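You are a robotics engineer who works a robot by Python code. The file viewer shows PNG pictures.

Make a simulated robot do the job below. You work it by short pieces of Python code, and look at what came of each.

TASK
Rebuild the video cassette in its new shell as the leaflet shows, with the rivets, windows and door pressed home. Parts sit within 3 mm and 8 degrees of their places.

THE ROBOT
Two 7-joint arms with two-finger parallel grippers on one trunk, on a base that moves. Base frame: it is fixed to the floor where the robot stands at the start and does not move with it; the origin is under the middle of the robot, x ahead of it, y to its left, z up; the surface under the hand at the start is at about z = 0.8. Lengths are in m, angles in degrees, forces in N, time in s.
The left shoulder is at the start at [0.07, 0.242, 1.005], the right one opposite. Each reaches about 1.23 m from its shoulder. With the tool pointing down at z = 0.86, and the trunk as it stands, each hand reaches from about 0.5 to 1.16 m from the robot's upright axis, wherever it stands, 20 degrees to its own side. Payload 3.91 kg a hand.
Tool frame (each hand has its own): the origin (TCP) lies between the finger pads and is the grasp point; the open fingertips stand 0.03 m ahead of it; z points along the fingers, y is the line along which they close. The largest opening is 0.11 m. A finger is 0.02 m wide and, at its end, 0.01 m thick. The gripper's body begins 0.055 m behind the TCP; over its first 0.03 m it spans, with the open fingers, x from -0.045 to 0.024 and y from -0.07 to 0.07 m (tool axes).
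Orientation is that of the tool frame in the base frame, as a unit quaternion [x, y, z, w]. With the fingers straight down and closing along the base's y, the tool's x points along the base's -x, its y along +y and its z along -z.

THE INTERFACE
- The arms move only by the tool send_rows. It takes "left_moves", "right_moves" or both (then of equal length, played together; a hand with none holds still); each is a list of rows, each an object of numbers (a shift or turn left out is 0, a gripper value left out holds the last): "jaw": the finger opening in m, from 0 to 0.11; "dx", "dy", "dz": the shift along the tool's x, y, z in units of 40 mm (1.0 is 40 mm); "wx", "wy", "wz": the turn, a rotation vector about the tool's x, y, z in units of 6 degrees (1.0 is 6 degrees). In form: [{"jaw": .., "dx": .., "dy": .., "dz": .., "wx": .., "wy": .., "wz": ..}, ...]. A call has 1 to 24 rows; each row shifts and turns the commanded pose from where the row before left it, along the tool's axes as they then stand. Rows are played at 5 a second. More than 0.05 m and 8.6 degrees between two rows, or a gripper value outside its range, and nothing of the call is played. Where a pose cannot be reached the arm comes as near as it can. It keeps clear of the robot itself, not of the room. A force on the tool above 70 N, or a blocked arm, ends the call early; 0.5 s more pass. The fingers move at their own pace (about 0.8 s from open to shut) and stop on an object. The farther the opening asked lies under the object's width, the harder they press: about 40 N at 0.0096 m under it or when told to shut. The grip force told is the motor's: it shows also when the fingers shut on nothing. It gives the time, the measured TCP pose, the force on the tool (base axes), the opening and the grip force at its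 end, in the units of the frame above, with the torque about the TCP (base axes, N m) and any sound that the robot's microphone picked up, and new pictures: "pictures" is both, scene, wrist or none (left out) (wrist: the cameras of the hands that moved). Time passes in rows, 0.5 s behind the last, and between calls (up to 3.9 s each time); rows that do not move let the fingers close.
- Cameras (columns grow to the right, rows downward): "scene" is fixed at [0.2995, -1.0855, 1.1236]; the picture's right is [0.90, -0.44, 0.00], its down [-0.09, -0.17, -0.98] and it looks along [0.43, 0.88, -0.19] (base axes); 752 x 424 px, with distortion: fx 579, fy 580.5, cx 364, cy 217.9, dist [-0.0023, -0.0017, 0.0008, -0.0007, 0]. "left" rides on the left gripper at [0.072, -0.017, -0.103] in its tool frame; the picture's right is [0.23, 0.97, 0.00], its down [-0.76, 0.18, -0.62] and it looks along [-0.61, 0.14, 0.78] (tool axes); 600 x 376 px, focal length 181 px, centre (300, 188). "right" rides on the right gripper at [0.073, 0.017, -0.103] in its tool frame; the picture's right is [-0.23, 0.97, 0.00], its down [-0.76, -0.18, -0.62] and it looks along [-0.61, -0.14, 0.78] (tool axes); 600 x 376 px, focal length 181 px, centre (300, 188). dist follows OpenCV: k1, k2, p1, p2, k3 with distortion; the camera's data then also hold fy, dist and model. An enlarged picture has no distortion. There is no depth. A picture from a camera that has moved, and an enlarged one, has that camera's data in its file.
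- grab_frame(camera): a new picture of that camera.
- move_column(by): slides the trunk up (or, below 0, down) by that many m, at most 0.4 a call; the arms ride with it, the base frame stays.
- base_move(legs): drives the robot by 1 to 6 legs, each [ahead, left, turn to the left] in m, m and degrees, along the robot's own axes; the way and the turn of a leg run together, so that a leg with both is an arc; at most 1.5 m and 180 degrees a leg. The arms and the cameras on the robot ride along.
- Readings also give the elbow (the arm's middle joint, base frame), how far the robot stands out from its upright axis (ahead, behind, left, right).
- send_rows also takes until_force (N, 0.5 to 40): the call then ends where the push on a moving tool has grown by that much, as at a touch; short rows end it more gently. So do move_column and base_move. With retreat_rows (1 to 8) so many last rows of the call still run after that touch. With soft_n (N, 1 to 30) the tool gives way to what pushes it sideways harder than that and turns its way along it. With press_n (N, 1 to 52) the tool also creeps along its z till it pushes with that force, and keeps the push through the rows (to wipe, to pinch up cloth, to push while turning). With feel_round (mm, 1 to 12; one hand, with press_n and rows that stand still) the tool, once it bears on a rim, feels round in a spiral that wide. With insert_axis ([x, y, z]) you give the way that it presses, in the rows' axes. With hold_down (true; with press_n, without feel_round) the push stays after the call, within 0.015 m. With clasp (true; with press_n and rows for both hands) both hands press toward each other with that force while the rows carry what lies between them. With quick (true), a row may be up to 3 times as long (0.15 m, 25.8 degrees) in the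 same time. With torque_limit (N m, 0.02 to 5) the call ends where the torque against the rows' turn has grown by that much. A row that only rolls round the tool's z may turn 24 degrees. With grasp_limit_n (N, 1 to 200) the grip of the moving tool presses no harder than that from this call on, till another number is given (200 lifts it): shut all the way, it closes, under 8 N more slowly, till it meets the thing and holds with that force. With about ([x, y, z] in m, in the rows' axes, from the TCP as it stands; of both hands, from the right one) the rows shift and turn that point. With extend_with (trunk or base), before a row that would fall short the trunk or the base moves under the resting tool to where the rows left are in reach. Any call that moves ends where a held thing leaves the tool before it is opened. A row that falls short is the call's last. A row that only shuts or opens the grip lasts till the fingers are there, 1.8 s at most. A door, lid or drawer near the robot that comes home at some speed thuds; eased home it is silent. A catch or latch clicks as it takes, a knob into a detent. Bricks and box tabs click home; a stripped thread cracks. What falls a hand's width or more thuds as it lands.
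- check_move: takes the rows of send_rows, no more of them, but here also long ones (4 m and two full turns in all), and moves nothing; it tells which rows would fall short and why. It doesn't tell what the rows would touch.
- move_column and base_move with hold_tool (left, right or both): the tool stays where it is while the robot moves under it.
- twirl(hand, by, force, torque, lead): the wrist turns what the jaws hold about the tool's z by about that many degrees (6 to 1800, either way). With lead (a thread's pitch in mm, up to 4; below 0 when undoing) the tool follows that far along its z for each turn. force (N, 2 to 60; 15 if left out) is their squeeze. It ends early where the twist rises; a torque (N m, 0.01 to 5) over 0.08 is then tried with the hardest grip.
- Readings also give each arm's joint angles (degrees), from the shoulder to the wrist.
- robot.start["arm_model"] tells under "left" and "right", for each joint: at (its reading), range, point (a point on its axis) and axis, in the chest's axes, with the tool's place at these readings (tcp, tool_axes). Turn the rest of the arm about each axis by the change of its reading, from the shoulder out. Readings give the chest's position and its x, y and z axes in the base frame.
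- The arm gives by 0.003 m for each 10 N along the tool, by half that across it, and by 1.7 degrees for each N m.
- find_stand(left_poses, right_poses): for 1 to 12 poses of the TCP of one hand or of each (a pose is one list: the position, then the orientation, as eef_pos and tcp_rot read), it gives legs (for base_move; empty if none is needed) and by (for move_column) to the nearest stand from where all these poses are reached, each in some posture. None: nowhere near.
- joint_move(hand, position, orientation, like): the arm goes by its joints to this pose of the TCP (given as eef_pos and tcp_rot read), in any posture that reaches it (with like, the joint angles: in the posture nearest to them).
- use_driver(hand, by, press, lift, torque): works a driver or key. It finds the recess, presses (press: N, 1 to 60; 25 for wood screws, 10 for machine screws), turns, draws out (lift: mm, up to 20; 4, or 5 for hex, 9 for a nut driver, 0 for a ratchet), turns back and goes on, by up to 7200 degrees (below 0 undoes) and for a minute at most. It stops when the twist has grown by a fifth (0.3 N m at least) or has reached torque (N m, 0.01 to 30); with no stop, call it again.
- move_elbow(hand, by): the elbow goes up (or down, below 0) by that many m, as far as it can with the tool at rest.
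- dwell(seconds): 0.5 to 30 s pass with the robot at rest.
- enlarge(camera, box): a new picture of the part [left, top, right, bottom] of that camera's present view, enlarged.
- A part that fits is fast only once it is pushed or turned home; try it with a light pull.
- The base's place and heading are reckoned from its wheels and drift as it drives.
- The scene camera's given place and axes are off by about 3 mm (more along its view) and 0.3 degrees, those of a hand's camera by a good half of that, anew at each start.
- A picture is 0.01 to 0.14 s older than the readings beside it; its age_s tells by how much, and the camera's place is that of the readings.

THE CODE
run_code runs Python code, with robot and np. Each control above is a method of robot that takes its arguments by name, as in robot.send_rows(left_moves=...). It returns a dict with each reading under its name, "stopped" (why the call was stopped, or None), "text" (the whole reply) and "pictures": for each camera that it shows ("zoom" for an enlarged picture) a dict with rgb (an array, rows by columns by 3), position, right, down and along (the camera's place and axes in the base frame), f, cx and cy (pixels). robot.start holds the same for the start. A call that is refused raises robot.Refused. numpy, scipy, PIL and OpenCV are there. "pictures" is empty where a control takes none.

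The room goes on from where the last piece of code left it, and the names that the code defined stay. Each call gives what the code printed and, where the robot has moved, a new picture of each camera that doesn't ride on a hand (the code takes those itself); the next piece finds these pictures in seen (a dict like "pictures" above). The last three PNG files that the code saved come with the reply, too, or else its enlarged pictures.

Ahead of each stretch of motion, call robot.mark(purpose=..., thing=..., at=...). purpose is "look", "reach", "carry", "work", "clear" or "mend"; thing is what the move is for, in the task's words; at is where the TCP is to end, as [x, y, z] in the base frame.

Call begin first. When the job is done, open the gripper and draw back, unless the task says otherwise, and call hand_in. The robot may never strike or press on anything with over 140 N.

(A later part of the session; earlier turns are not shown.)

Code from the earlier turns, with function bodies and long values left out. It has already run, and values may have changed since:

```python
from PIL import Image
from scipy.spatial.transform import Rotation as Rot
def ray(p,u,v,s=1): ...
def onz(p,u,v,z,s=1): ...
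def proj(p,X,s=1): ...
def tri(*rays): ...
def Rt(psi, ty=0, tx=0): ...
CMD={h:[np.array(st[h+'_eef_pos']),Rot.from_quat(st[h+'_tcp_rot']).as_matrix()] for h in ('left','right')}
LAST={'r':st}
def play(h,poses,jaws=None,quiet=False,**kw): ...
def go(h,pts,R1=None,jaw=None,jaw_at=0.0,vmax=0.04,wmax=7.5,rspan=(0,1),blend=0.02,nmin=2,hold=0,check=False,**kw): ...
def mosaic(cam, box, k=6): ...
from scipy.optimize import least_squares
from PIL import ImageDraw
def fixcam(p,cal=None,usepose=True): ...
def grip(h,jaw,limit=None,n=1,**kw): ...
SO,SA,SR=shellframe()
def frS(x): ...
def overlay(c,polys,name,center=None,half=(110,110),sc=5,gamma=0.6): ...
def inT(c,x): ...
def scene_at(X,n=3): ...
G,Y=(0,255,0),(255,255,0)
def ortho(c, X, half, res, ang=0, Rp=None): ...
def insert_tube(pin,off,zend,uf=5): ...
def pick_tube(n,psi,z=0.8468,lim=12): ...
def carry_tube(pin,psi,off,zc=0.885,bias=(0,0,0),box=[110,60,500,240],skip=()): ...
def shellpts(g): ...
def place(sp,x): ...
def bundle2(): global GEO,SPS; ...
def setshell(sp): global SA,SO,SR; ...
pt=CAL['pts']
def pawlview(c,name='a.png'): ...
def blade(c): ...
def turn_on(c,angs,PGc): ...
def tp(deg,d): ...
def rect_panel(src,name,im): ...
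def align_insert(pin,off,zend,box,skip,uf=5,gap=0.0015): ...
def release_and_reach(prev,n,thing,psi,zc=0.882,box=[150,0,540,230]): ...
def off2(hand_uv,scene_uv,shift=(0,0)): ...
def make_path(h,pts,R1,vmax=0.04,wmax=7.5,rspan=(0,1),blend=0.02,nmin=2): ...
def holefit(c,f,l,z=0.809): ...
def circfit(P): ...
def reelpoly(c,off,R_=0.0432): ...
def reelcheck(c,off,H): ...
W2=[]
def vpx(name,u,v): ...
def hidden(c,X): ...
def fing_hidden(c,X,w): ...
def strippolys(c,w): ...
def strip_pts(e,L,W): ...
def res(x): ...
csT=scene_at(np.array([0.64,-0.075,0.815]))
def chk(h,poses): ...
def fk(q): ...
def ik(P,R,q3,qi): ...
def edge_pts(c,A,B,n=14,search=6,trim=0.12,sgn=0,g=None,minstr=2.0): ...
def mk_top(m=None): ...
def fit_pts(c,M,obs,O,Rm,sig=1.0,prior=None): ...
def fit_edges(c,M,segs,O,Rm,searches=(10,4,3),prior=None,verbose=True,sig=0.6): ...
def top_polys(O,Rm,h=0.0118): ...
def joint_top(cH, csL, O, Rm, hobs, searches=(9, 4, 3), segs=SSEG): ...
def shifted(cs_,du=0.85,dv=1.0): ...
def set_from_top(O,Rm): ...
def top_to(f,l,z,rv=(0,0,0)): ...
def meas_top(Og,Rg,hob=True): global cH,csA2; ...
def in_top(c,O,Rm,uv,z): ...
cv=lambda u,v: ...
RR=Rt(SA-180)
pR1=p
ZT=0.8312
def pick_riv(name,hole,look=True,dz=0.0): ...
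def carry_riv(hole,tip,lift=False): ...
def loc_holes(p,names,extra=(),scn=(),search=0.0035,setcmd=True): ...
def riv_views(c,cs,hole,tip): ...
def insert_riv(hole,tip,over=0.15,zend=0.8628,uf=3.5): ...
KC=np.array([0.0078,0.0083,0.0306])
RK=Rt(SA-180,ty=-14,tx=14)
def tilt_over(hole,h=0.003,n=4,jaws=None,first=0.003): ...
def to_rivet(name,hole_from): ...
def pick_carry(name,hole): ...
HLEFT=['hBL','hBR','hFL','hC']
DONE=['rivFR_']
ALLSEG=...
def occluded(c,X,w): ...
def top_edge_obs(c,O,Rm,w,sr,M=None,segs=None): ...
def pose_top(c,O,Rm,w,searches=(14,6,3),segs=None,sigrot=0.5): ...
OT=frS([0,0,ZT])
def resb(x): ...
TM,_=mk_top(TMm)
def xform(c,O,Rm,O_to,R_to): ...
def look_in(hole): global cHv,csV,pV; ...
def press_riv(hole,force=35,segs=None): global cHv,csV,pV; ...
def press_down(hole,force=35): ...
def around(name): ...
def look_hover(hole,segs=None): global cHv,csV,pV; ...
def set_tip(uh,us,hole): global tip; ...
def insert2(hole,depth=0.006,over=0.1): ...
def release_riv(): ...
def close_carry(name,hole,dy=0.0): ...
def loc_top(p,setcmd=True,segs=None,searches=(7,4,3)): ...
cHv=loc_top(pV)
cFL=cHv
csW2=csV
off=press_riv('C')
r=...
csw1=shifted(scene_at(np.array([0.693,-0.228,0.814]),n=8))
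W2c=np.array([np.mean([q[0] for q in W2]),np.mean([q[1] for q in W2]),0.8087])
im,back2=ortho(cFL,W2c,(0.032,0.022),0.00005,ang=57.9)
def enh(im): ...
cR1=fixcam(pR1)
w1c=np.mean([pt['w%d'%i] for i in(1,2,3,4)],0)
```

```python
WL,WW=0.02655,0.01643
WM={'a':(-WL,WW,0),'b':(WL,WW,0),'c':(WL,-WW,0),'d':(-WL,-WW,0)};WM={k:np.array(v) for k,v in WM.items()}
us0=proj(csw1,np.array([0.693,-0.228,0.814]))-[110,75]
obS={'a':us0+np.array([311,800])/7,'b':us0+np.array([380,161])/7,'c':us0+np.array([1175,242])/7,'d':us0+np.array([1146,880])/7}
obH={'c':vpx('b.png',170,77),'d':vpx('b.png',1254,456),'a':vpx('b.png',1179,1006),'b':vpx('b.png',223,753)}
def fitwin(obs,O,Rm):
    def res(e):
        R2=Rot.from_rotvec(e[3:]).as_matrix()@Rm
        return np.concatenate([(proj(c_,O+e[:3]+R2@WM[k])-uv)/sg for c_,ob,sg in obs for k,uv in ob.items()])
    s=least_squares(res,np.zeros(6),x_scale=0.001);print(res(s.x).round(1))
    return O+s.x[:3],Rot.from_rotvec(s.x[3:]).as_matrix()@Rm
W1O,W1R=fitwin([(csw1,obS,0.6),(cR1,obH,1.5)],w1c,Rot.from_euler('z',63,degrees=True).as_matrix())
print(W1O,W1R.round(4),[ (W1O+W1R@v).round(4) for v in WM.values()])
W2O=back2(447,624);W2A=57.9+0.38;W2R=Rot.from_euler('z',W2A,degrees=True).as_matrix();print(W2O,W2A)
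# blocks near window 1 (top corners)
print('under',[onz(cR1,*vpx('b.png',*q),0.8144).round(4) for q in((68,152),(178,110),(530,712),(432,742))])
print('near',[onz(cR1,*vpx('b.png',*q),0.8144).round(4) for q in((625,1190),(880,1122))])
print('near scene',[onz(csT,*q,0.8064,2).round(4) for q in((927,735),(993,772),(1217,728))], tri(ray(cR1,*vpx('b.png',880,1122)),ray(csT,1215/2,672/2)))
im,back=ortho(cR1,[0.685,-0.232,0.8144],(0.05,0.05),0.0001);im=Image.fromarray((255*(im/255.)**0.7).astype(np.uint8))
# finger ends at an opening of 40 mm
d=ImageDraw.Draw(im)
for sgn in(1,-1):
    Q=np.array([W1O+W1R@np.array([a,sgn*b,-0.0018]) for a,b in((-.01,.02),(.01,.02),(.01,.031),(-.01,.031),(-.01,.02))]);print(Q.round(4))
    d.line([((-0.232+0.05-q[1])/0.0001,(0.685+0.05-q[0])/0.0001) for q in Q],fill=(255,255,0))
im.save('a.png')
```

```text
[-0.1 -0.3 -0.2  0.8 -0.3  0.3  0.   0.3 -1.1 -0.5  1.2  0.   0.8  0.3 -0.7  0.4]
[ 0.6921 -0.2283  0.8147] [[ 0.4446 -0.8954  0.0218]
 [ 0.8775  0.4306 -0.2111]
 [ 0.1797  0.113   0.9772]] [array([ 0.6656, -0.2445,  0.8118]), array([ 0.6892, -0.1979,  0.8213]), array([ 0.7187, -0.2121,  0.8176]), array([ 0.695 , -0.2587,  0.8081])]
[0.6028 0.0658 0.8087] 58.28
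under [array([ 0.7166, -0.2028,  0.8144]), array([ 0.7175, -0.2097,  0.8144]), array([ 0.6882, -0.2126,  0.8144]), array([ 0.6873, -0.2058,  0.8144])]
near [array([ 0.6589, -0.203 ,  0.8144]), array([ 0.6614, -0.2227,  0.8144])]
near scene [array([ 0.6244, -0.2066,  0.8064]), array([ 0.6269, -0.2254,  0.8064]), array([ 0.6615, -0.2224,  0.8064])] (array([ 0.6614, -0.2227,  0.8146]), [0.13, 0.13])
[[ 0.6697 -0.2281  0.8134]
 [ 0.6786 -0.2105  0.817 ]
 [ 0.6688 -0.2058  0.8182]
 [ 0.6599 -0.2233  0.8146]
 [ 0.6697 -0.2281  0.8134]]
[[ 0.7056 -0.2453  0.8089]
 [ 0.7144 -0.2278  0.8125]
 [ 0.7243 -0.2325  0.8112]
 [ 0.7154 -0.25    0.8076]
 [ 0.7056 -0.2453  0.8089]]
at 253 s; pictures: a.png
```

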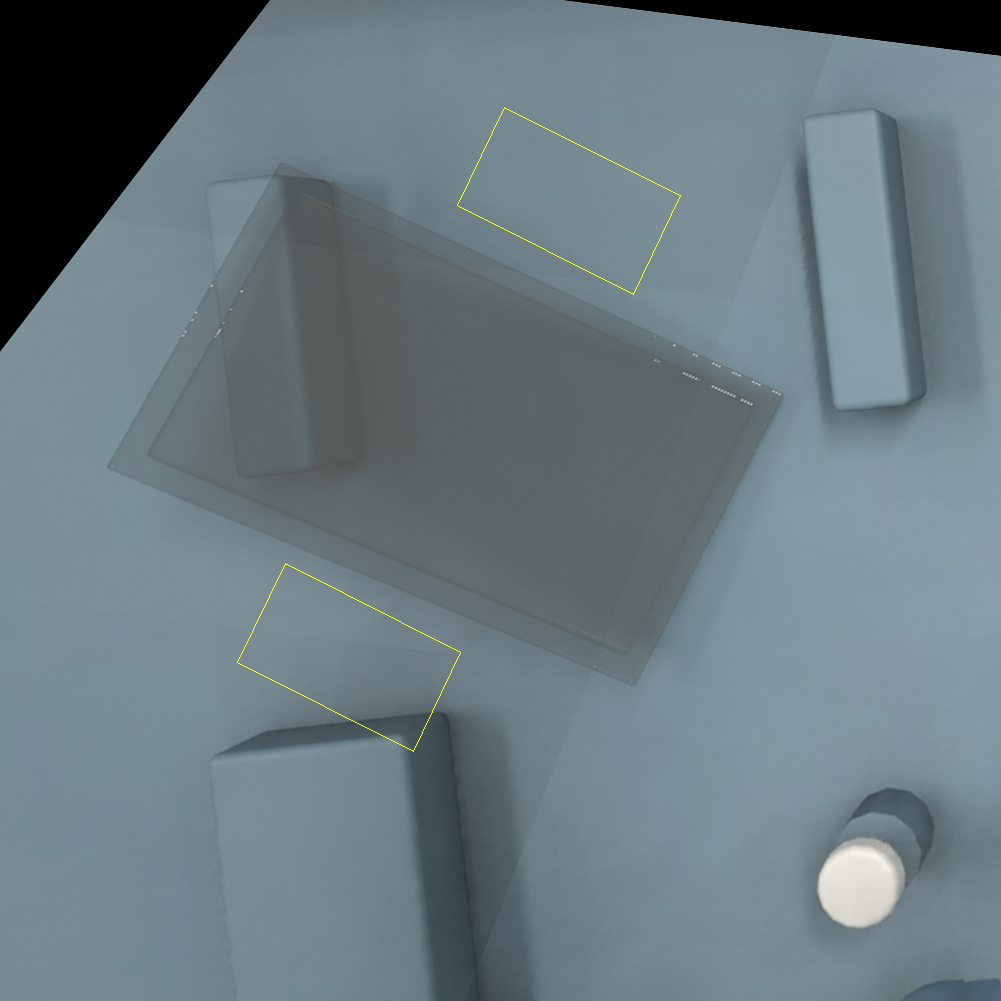

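```python
H=pt['hC']
CMD['right']=[np.array([H[0],H[1],ZT-0.0008])+SR@np.array([0.0012,-0.0006,0])-RK@KC,RK.copy()]
P0=CMD['right'][0].copy()
Rw2=Rt(W2A-180);Pw2=np.array([W2O[0],W2O[1],0.8382])
robot.mark(purpose='reach',thing='window',at=Pw2.round(4).tolist())
d=Pw2-P0;d[2]=0;u=d/np.linalg.norm(d)
r=go('right',[P0+u*0.008+[0,0,0.017],P0+u*0.11+[0,0,0.017],Pw2-u*0.012+[0,0,0.03],Pw2+[0,0,0.007]],Rw2,jaw=0.041,jaw_at=0.1,vmax=0.03,blend=0.015,hold=1,rspan=(0.06,0.85))
p=mosaic('right',(170,40,430,230));pW=p;c=fixcam(p)
overlay(c,[(W2O+np.array([WM[k] for k in 'abcda'])@W2R.T,G)],'a.png',center=proj(c,W2O),half=(300,380),sc=1.5,gamma=0.8)
cs=shifted(scene_at(W2O+[0,0,0.01],n=4))
w=r['right_grip_width']
polys=[(inT(c,[[sx*0.0096,sy*(w/2+0.0005),0.030]]),Y) for sx in(-1,1) for sy in(-1,1)]+[(W2O+np.array([WM[k] for k in 'abcda'])@W2R.T,G)]
overlay(cs,polys,'b.png',center=proj(cs,W2O+[0,0,0.005]),half=(130,70),sc=5.5)
```

```text
t 257.1 stopped None pos [0.6015 0.0651 0.8436] err mm [-1.3 -0.7 -1.6] rot err [-0.27  0.24  0.03] F [1.1, 0.1, -0.8] w 0.041 gf 0.0
   joints [95.6, 24.7, -91.1, 117.3, -85.2, 88.9, 34.2] elbow [0.5733, -0.4359, 1.0498] chest [0.0118, -0.0004, 0.9978]
   >> right joints allow a turn about the tool's z of [140.0, -200.0]
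   >> right joints allow a turn about the tool's z of [140.0, -200.0]
at 257 s; pictures: scene, a.png, b.png
```

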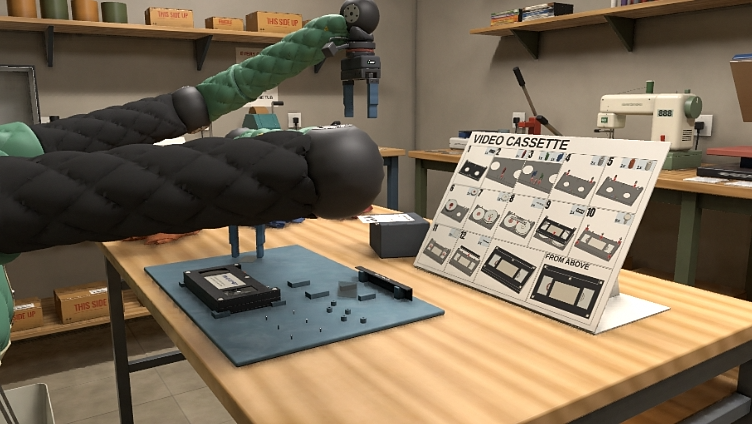

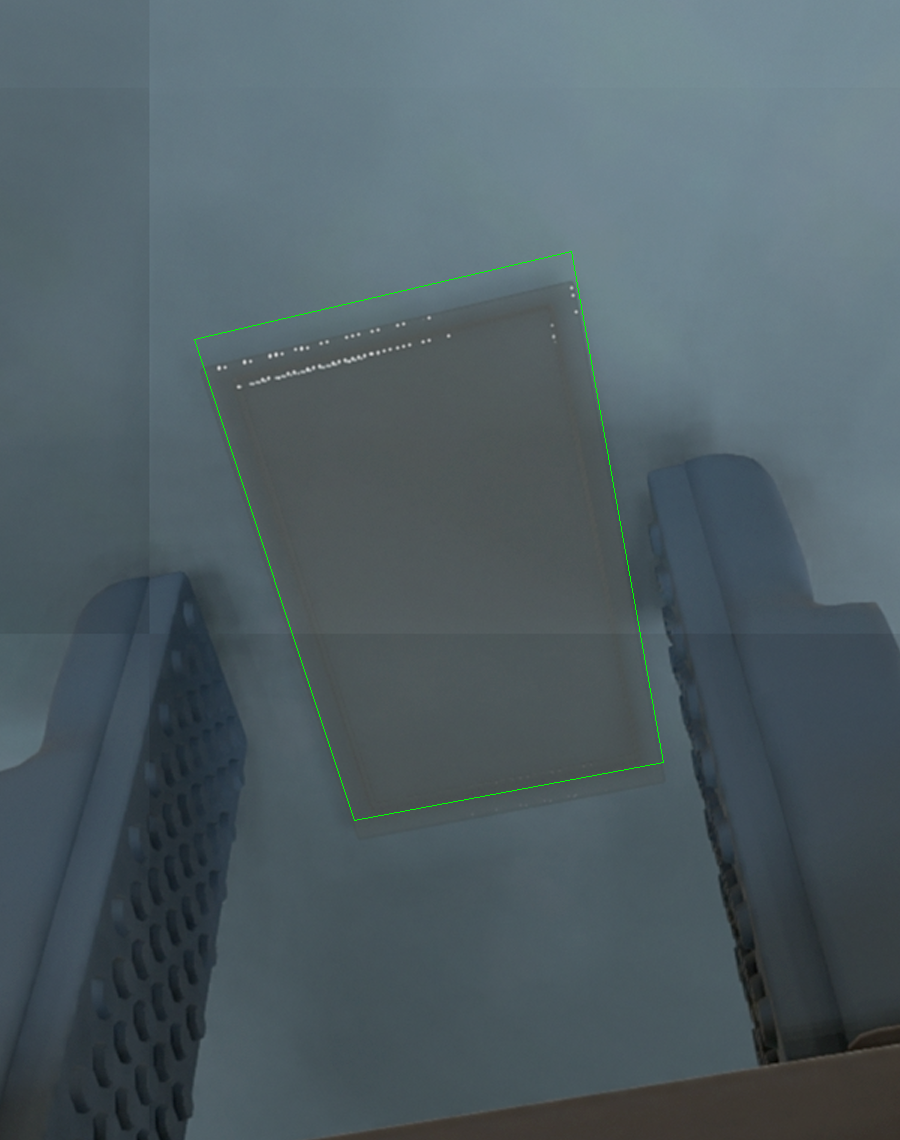

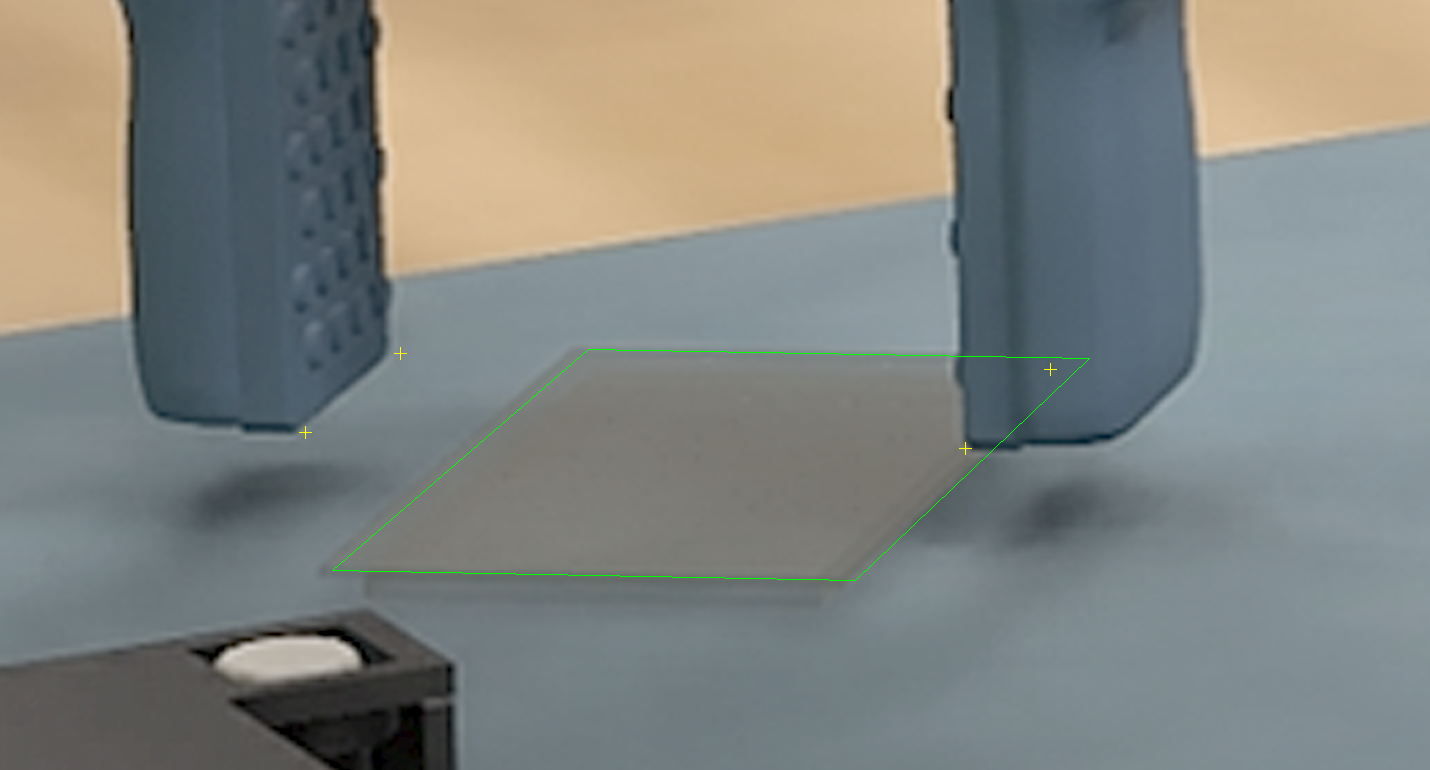

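```python
def fit_win_hand(c,ob,O,Rm,sigrot=0.3,zprior=None):
    def res(e):
        R2=Rot.from_rotvec(e[3:]).as_matrix()@Rm
        r=[(proj(c,O+e[:3]+R2@WM[k])-uv)/0.8 for k,uv in ob.items()]+[e[3:5]/np.radians(sigrot)]
        if zprior: r.append([(O[2]+e[2]-zprior[0])/zprior[1]])
        return np.concatenate(r)
    s=least_squares(res,np.zeros(6),x_scale=0.001);print(res(s.x).round(1))
    O2=O+s.x[:3];R2=Rot.from_rotvec(s.x[3:]).as_matrix()@Rm
    print('window in tool',(c['R'].T@(O2-c['P'])*1000).round(2),'rot',Rot.from_matrix(c['R'].T@R2@np.diag([1,-1,-1])).as_rotvec(degrees=True).round(2))
    return O2,R2
ob={'b':vpx('a.png',203,370),'c':vpx('a.png',575,282),'d':vpx('a.png',666,782),'a':vpx('a.png',358,840)}
Oa,Ra_=fit_win_hand(c,ob,W2O,W2R);print(Oa)
Oa,Ra_=fit_win_hand(c,ob,W2O,W2R,zprior=(0.8091,0.0003));print(Oa,c['P'])
overlay(c,[(Oa+np.array([WM[k] for k in 'abcda'])@Ra_.T,G)],'a.png',center=proj(c,Oa),half=(200,230),sc=2,gamma=0.8)
```

```text
[-0.5 -0.6  0.   0.3 -0.6  0.6  1.2 -0.2  0.5  0.4]
window in tool [-0.95  1.62 34.34] rot [-0.18  0.13 -0.08]
[0.6013 0.0637 0.8087]
[-0.8 -0.7  0.2  0.2 -0.4  0.7  1.1 -0.1  0.7  0.2 -0.5]
window in tool [-0.85  1.64 34.13] rot [-0.19  0.2  -0.07]
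[0.6014 0.0638 0.8089] [0.6007 0.0653 0.8431]
at 257 s; pictures: a.png
```

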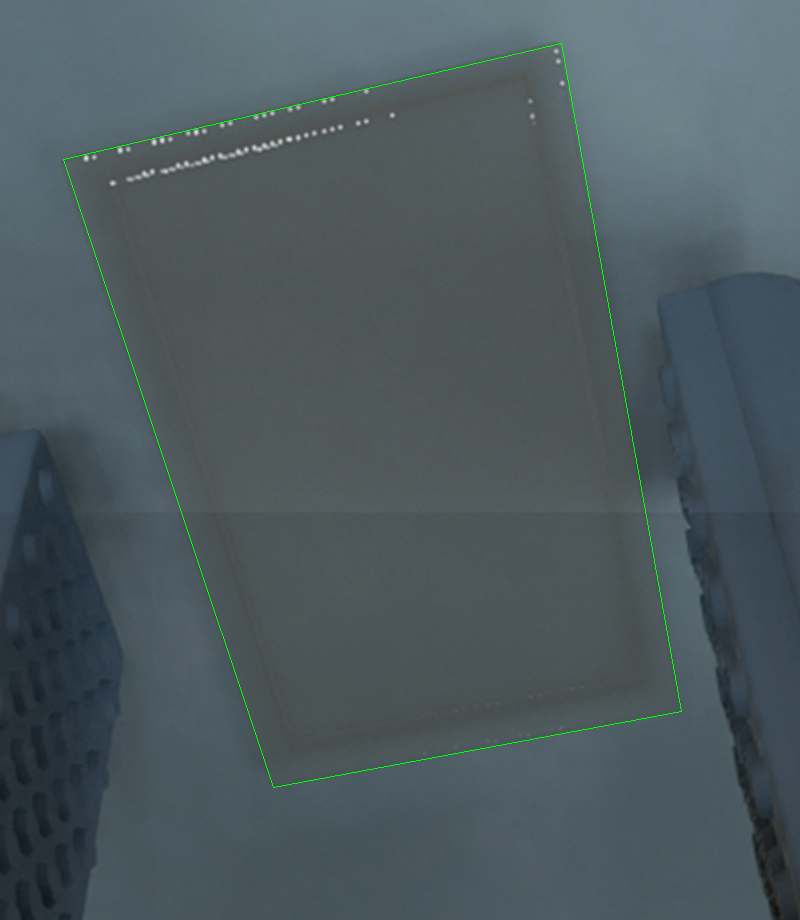

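```python
CMD['right']=[c['P'].copy(),c['R'].copy()]
Rg=Ra_@np.diag([1,-1,-1]);Pg=Oa-Rg@np.array([0,0,0.0291])
r=play('right',[(Pg+[0,0,0.003],Rg),(Pg+[0,0,0.001],Rg),(Pg,Rg),(Pg,Rg)],[0.041,0.037,0.037,0.037],until_force=2.5)
p=mosaic('right',(200,70,400,210));c=fixcam(p)
def win_edges(c,O,Rm,searches=(8,4,3),zprior=None,sigrot=0.4,segs=(('a','b'),('b','c'),('c','d'),('d','a')),w=None):
    R0_=Rm.copy();w=LAST['r']['right_grip_width'] if w is None else w
    for sr in searches:
        ob=[]
        for a,b in segs:
            A=O+Rm@WM[a];B=O+Rm@WM[b]
            for t,uv,nn in edge_pts(c,A,B,n=24,search=sr,trim=0.04,minstr=0.6):
                if not occluded(c,A+(B-A)*t,w+0.002): ob.append((WM[a]+(WM[b]-WM[a])*t,uv,nn,a+b))
        Xs=np.array([o[0] for o in ob]);U=np.array([o[1] for o in ob]);N=np.array([o[2] for o in ob])
        def res(e):
            R2=Rot.from_rotvec(e[3:]).as_matrix()@Rm
            return np.r_[((proj(c,O+e[:3]+Xs@R2.T)-U)*N).sum(1)/1.0,Rot.from_matrix(R2@R0_.T).as_rotvec()/np.radians(sigrot)]
        s=least_squares(res,np.zeros(6),x_scale=0.001,loss='cauchy',f_scale=1)
        O=O+s.x[:3];Rm=Rot.from_rotvec(s.x[3:]).as_matrix()@Rm
    rr=res(s.x)[:len(ob)]
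    print({k:(sum(o[3]==k for o in ob),round(float(np.median([abs(r_) for r_,o in zip(rr,ob) if o[3]==k])),1)) for k in dict.fromkeys(o[3] for o in ob)})
    print('window in tool',(c['R'].T@(O-c['P'])*1000).round(2),'rot',Rot.from_matrix(c['R'].T@Rm@np.diag([1,-1,-1])).as_rotvec(degrees=True).round(2))
    return O,Rm
Ob,Rb=win_edges(c,inT(c,[0,0,0.0291]),c['R']@np.diag([1,-1,-1]))
overlay(c,[(Ob+np.array([WM[k] for k in 'abcda'])@Rb.T,G)],'a.png',center=proj(c,Ob),half=(230,230),sc=2,gamma=0.8)
cs=shifted(scene_at(W2O+[0,0,0.01],n=4));overlay(cs,[],'b.png',center=proj(cs,W2O+[0,0,0.005]),half=(130,70),sc=5.5)
```

```text
t 258.1 stopped None pos [0.6022 0.0629 0.8384] err mm [ 0.8 -0.8  0.4] rot err [-0.55 -0.13  0.  ] F [-0.9, 0.4, 0.2] w 0.0374 gf 0.0
   joints [95.5, 24.9, -91.5, 117.4, -85.9, 88.8, 34.3] elbow [0.5721, -0.4372, 1.0466] chest [0.0118, -0.0004, 0.9978]
   >> right joints allow a turn about the tool's z of [140.0, -200.0]
   >> right joints allow a turn about the tool's z of [140.0, -200.0]
{'ab': (24, 0.2), 'bc': (23, 0.7), 'cd': (24, 0.8), 'da': (24, 0.2)}
window in tool [ 0.64 -0.43 28.93] rot [ 0.21  0.16 -0.46]
at 258 s; pictures: scene, a.png, b.png
```

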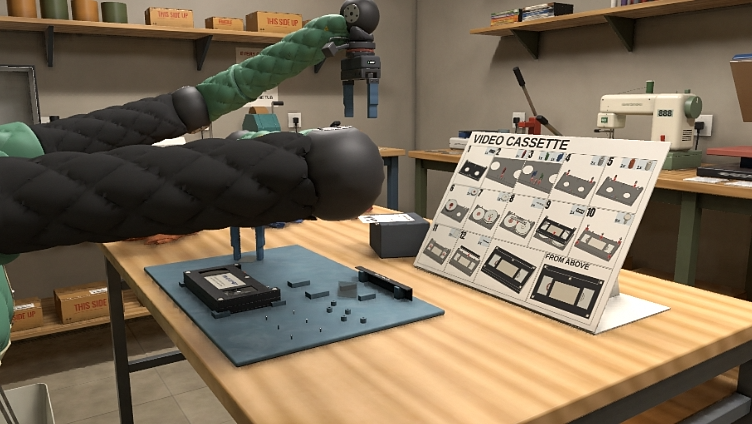

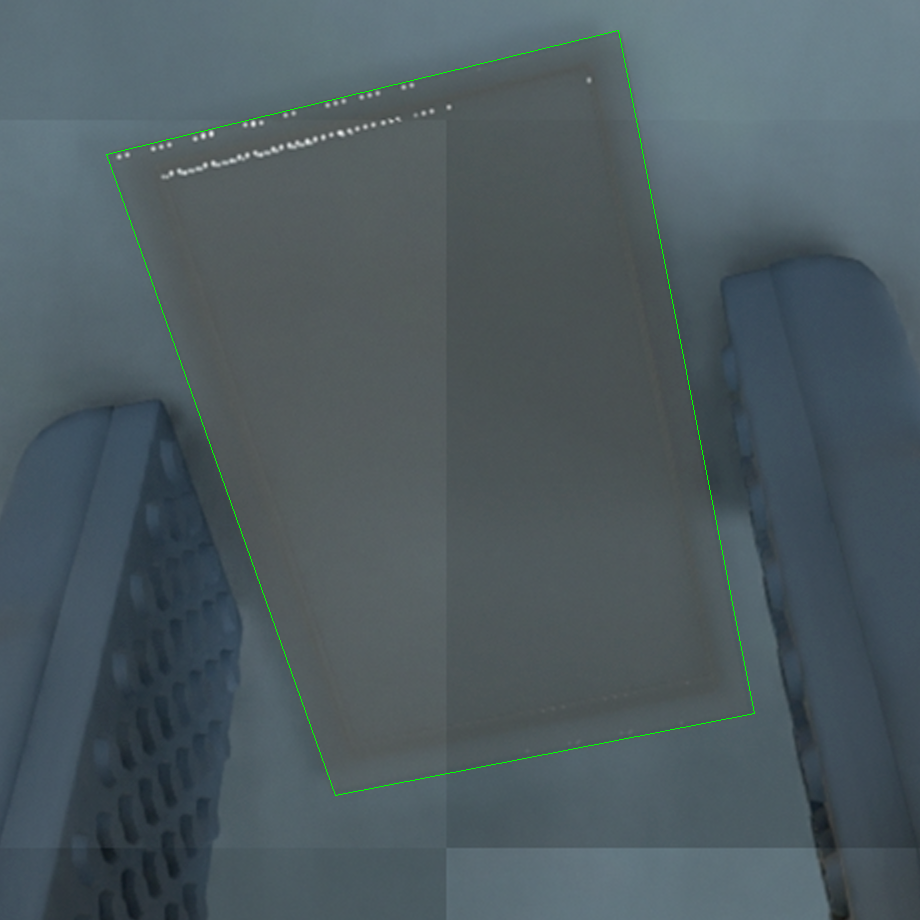

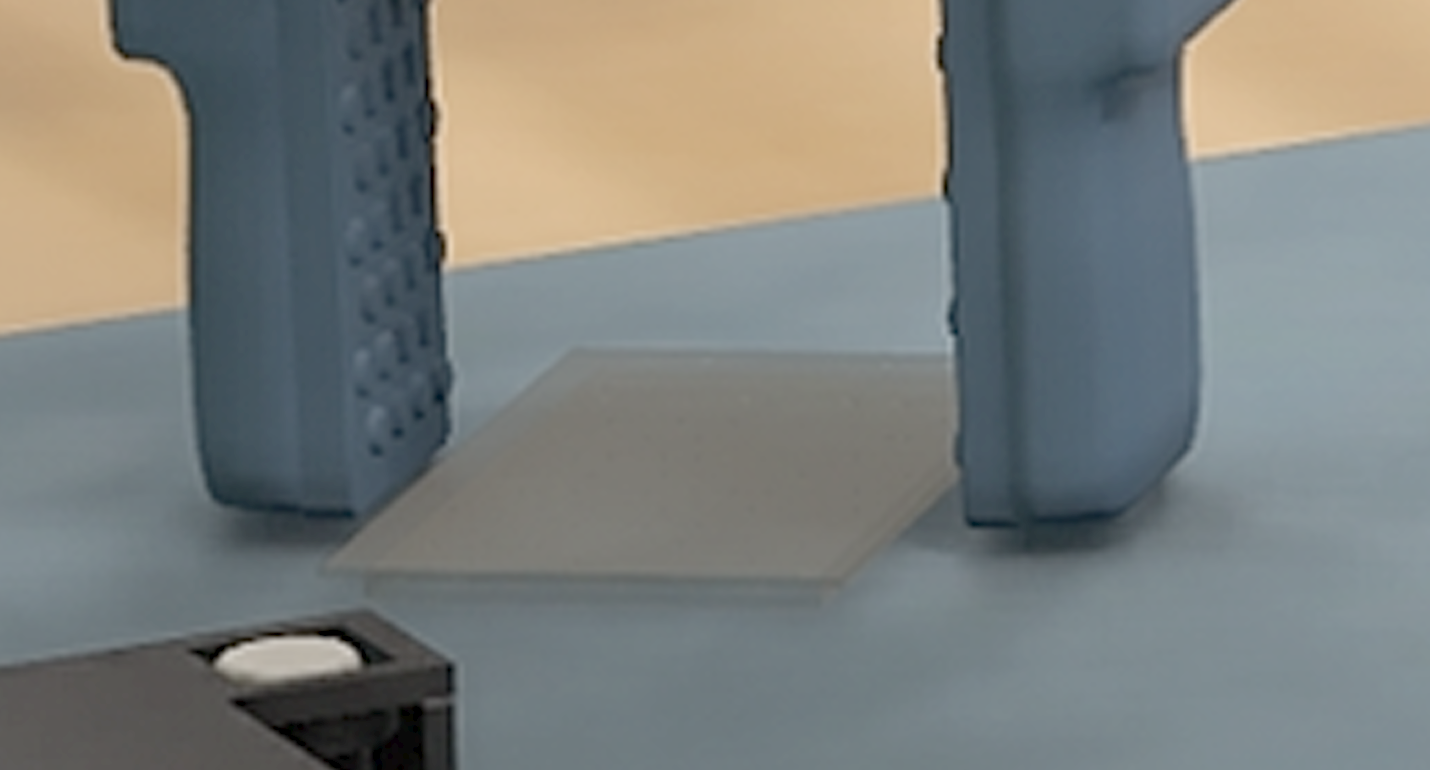

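```python
r=grip('right',0.0,limit=12,n=3)
OPEN={'L':frS([-0.00502,0.06425,ZT]),'R':frS([-0.00502,-0.06425,ZT])}
if 0.029<r['right_grip_width']<0.034:
    robot.mark(purpose='carry',thing='window',at=(OPEN['L']+[0,0,0.031]).round(4).tolist())
    P0,R_=CMD['right'][0].copy(),CMD['right'][1].copy()
    r=play('right',[(P0+[0,0,d],R_) for d in(0.002,0.007,0.015,0.026)])
p=mosaic('right',(200,70,400,210));c=fixcam(p)
Ob,Rb=win_edges(c,inT(c,[0.0006,0,0.0289]),c['R']@np.diag([1,-1,-1]),sigrot=2)
overlay(c,[(Ob+np.array([WM[k] for k in 'abcda'])@Rb.T,G)],'a.png',center=proj(c,Ob),half=(230,230),sc=2,gamma=0.8)
cs=shifted(scene_at(Ob,n=4))
overlay(cs,[(Ob+np.array([WM[k] for k in 'abcda'])@Rb.T,G)]+[(inT(c,[[sx*0.0096,sy*(0.0165),0.030]]),Y) for sx in(-1,1) for sy in(-1,1)],'b.png',center=proj(cs,Ob),half=(130,70),sc=5.5)
```

```text
t 259.5 stopped None pos [0.6023 0.0626 0.8386] err mm [ 0.9 -1.1  0.6] rot err [-0.24 -0.22  0.06] F [-1.1, 0.5, -0.2] w 0.0324 gf 11.2
   joints [95.4, 25.1, -91.3, 117.6, -86.0, 88.6, 34.2] elbow [0.5737, -0.4378, 1.0439] chest [0.0118, -0.0004, 0.9978]
   >> right joints allow a turn about the tool's z of [140.0, -200.0]
   >> right_mean force [-0.07, -0.07, -0.04]
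   >> right joints allow a turn about the tool's z of [140.0, -200.0]
t 260.7 stopped None pos [0.6007 0.0637 0.8662] err mm [-0.7  0.   2.2] rot err [-0.24 -0.22  0.06] F [-0.6, 0.2, -0.7] w 0.0324 gf 11.6
   joints [96.8, 25.0, -89.8, 117.3, -83.9, 89.8, 34.1] elbow [0.5714, -0.4369, 1.0594] chest [0.0116, -0.0004, 0.9978]
   >> right joints allow a turn about the tool's z of [140.0, -200.0]
   >> right joints allow a turn about the tool's z of [140.0, -200.0]
{'ab': (12, 0.1), 'bc': (24, 0.9), 'cd': (7, 0.1), 'da': (23, 0.2)}
window in tool [ 1.09 -0.02 28.86] rot [0.65 0.09 0.01]
at 261 s; pictures: scene, a.png, b.png
```

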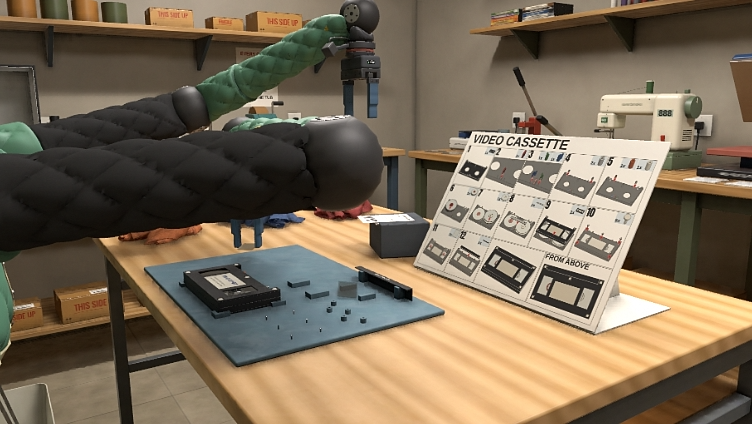

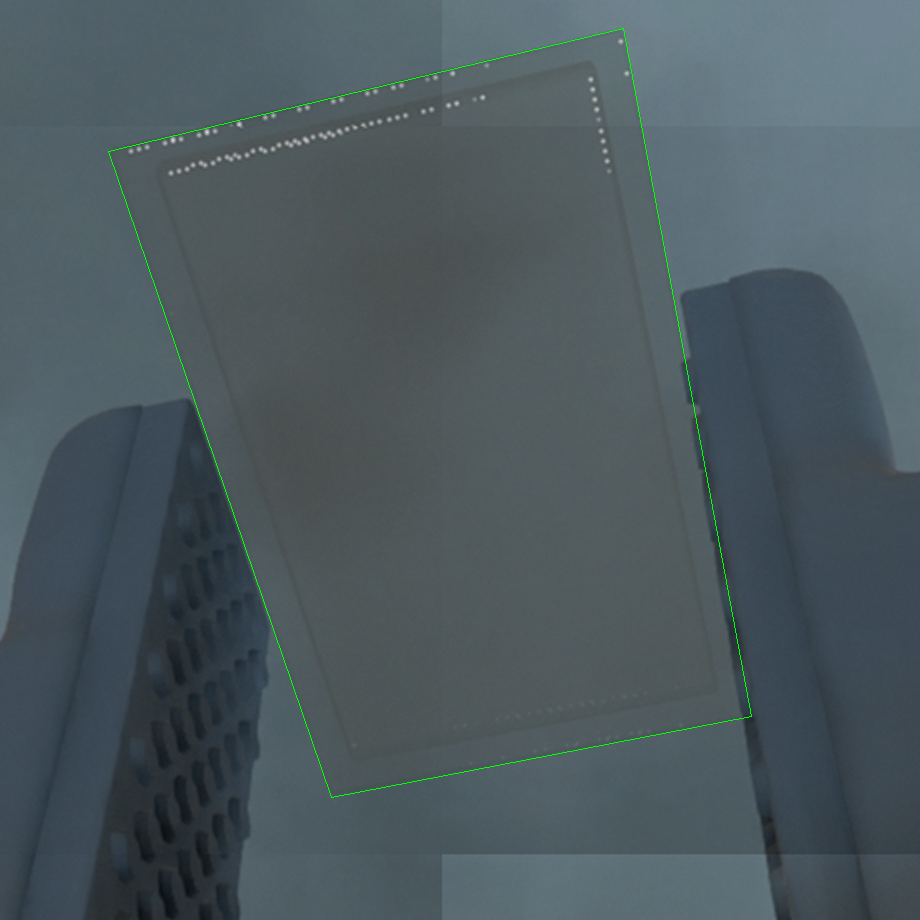

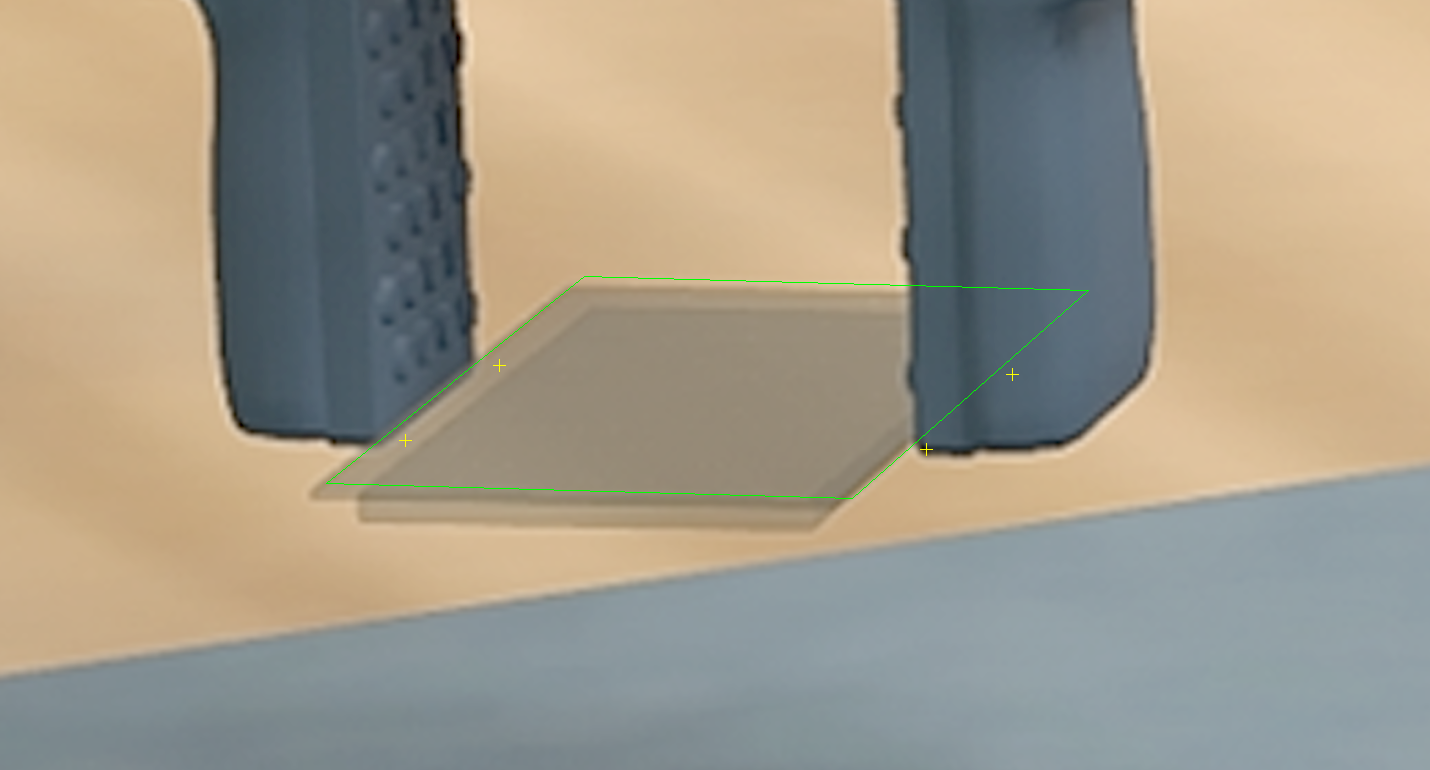

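```python
tW=c['R'].T@(Ob-c['P']);tW[2]=0.029
def carry_win(side,tW):
    P0=CMD['right'][0].copy()
    Ph=OPEN[side]-RR@tW;Ph[2]=ZT+0.031+0.005
    d=Ph-P0;d[2]=0;u=d/np.linalg.norm(d)
    a=P0+u*0.025;a[2]=0.879;b=Ph-u*0.015;b[2]=0.879
    return go('right',[a,b,Ph],RR,vmax=0.025,blend=0.012,hold=1,rspan=(0,0.85))
def look_win(side,setcmd=True,z=0.029):
    global cHv,csV,pV
    pV=mosaic('right',(60,20,560,240))
    segs=[s_ for s_ in ALLSEG if not (s_[0][0]=='w' and s_[0][-1]==('m' if side=='L' else 'p'))]
    cHv=loc_top(pV,segs=segs,setcmd=setcmd)
    Wc=inT(cHv,tW);Rw=cHv['R']@np.diag([1,-1,-1])
    print('window-opening',((Wc-OPEN[side])@SR*1000).round(2),'rot',Rot.from_matrix(SR.T@Rw).as_rotvec(degrees=True).round(2))
    k='m' if side=='L' else 'p'
    op=OT+np.array([TM[q+k] for q in('w1','w2','w3','w4','w1')])@SR.T
    overlay(cHv,[(op,Y),(Wc+np.array([WM[q] for q in 'abcda'])@Rw.T,G)],'a.png',center=proj(cHv,Wc),half=(240,240),sc=2.2,gamma=0.6)
    csV=shifted(scene_at(OPEN[side],n=4))
    overlay(csV,[(op,Y)],'b.png',center=proj(csV,OPEN[side]+[0,0,0.004]),half=(130,70),sc=5.5)
r=carry_win('L',tW)
look_win('L')
```

```text
t 264.4 stopped None pos [ 0.5012 -0.0744  0.8675] err mm [0.3 0.  0.3] rot err [-0.46 -0.03  0.1 ] F [0.4, 0.2, 0.0] w 0.0324 gf 11.3
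   joints [100.6, 41.4, -91.7, 136.3, -81.3, 88.5, 88.3] elbow [0.491, -0.5708, 1.0753] chest [0.0107, -0.0004, 0.996]
   >> right joints allow a turn about the tool's z of [80.0, -260.0]
   >> right joints allow a turn about the tool's z of [80.0, -260.0]
n 154 med 0.19 inl 0.94 vs holes [-0.26 -0.24  0.21] corr [-0.55  0.91  0.25] vs cmd [ 0.22  0.89 -0.73] rot [0.01 0.01 0.03]
window-opening [0.33 0.69 6.27] rot [-0.41 -0.21  0.1 ]
at 264 s; pictures: scene, a.png, b.png
```

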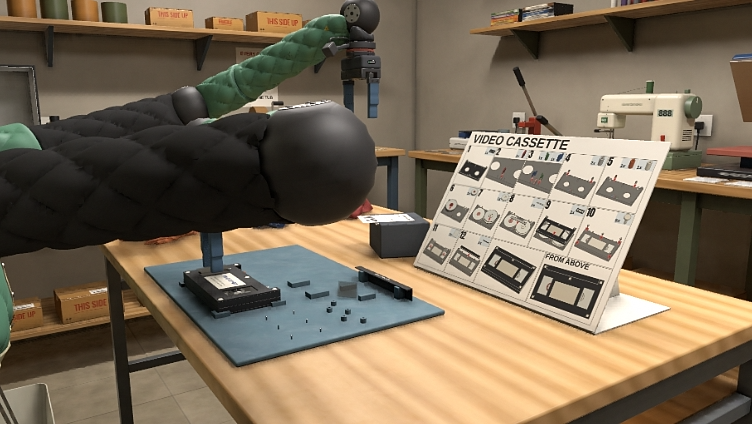

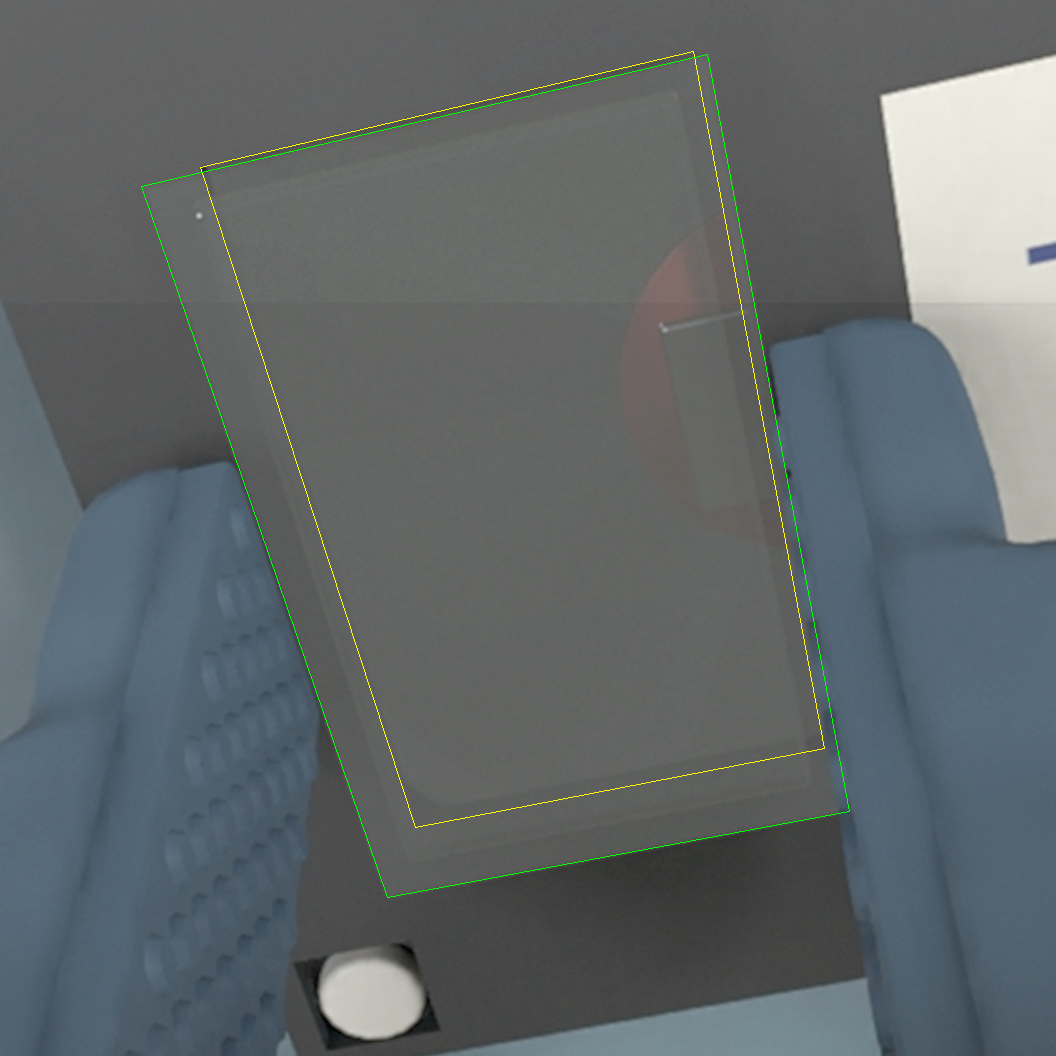

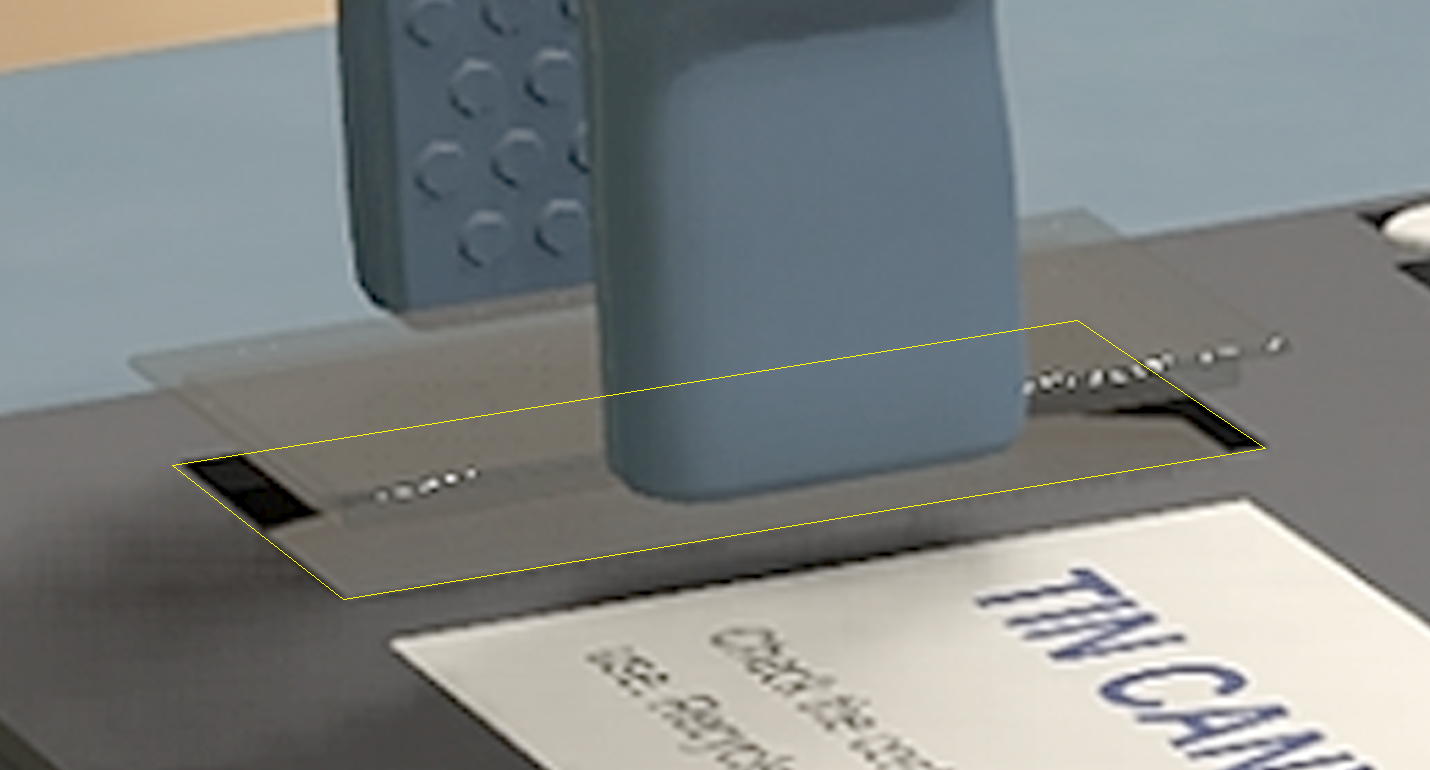

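```python
def lower_win(side,over=0.0):
    P0,R_=CMD['right'][0].copy(),CMD['right'][1].copy()
    e=OPEN[side]-(P0+R_@tW);e[2]=0
    base=OPEN[side]+e*over-RR@tW;base[2]=ZT+0.031
    hs=[h for h in(0.0045,0.003,0.0018,0.0008,0.0,-0.0006,-0.0012) if base[2]+h<P0[2]-0.0005]
    return play('right',[(base+[0,0,h],RR) for h in hs],until_force=2.5)
r=lower_win('L')
look_win('L')
```

```text
t 265.8 stopped None pos [ 0.4998 -0.0758  0.8634] err mm [-1.1 -1.4  2.4] rot err [ 0.01 -0.23  0.1 ] F [-0.2, -0.6, 0.6] w 0.0324 gf 11.4
   joints [100.1, 41.8, -91.8, 136.6, -82.0, 88.0, 88.2] elbow [0.4891, -0.5754, 1.0703] chest [0.0107, -0.0004, 0.996]
   >> right joints allow a turn about the tool's z of [80.0, -260.0]
   >> right joints allow a turn about the tool's z of [80.0, -260.0]
n 154 med 0.19 inl 0.94 vs holes [-0.26 -0.21  0.18] corr [ 1.12  0.72 -0.97] vs cmd [-0.21 -0.38  1.32] rot [-0.03 -0.07 -0.  ]
window-opening [-0.   -0.36  2.13] rot [ 0.05 -0.41  0.09]
at 266 s; pictures: scene, a.png, b.png
```

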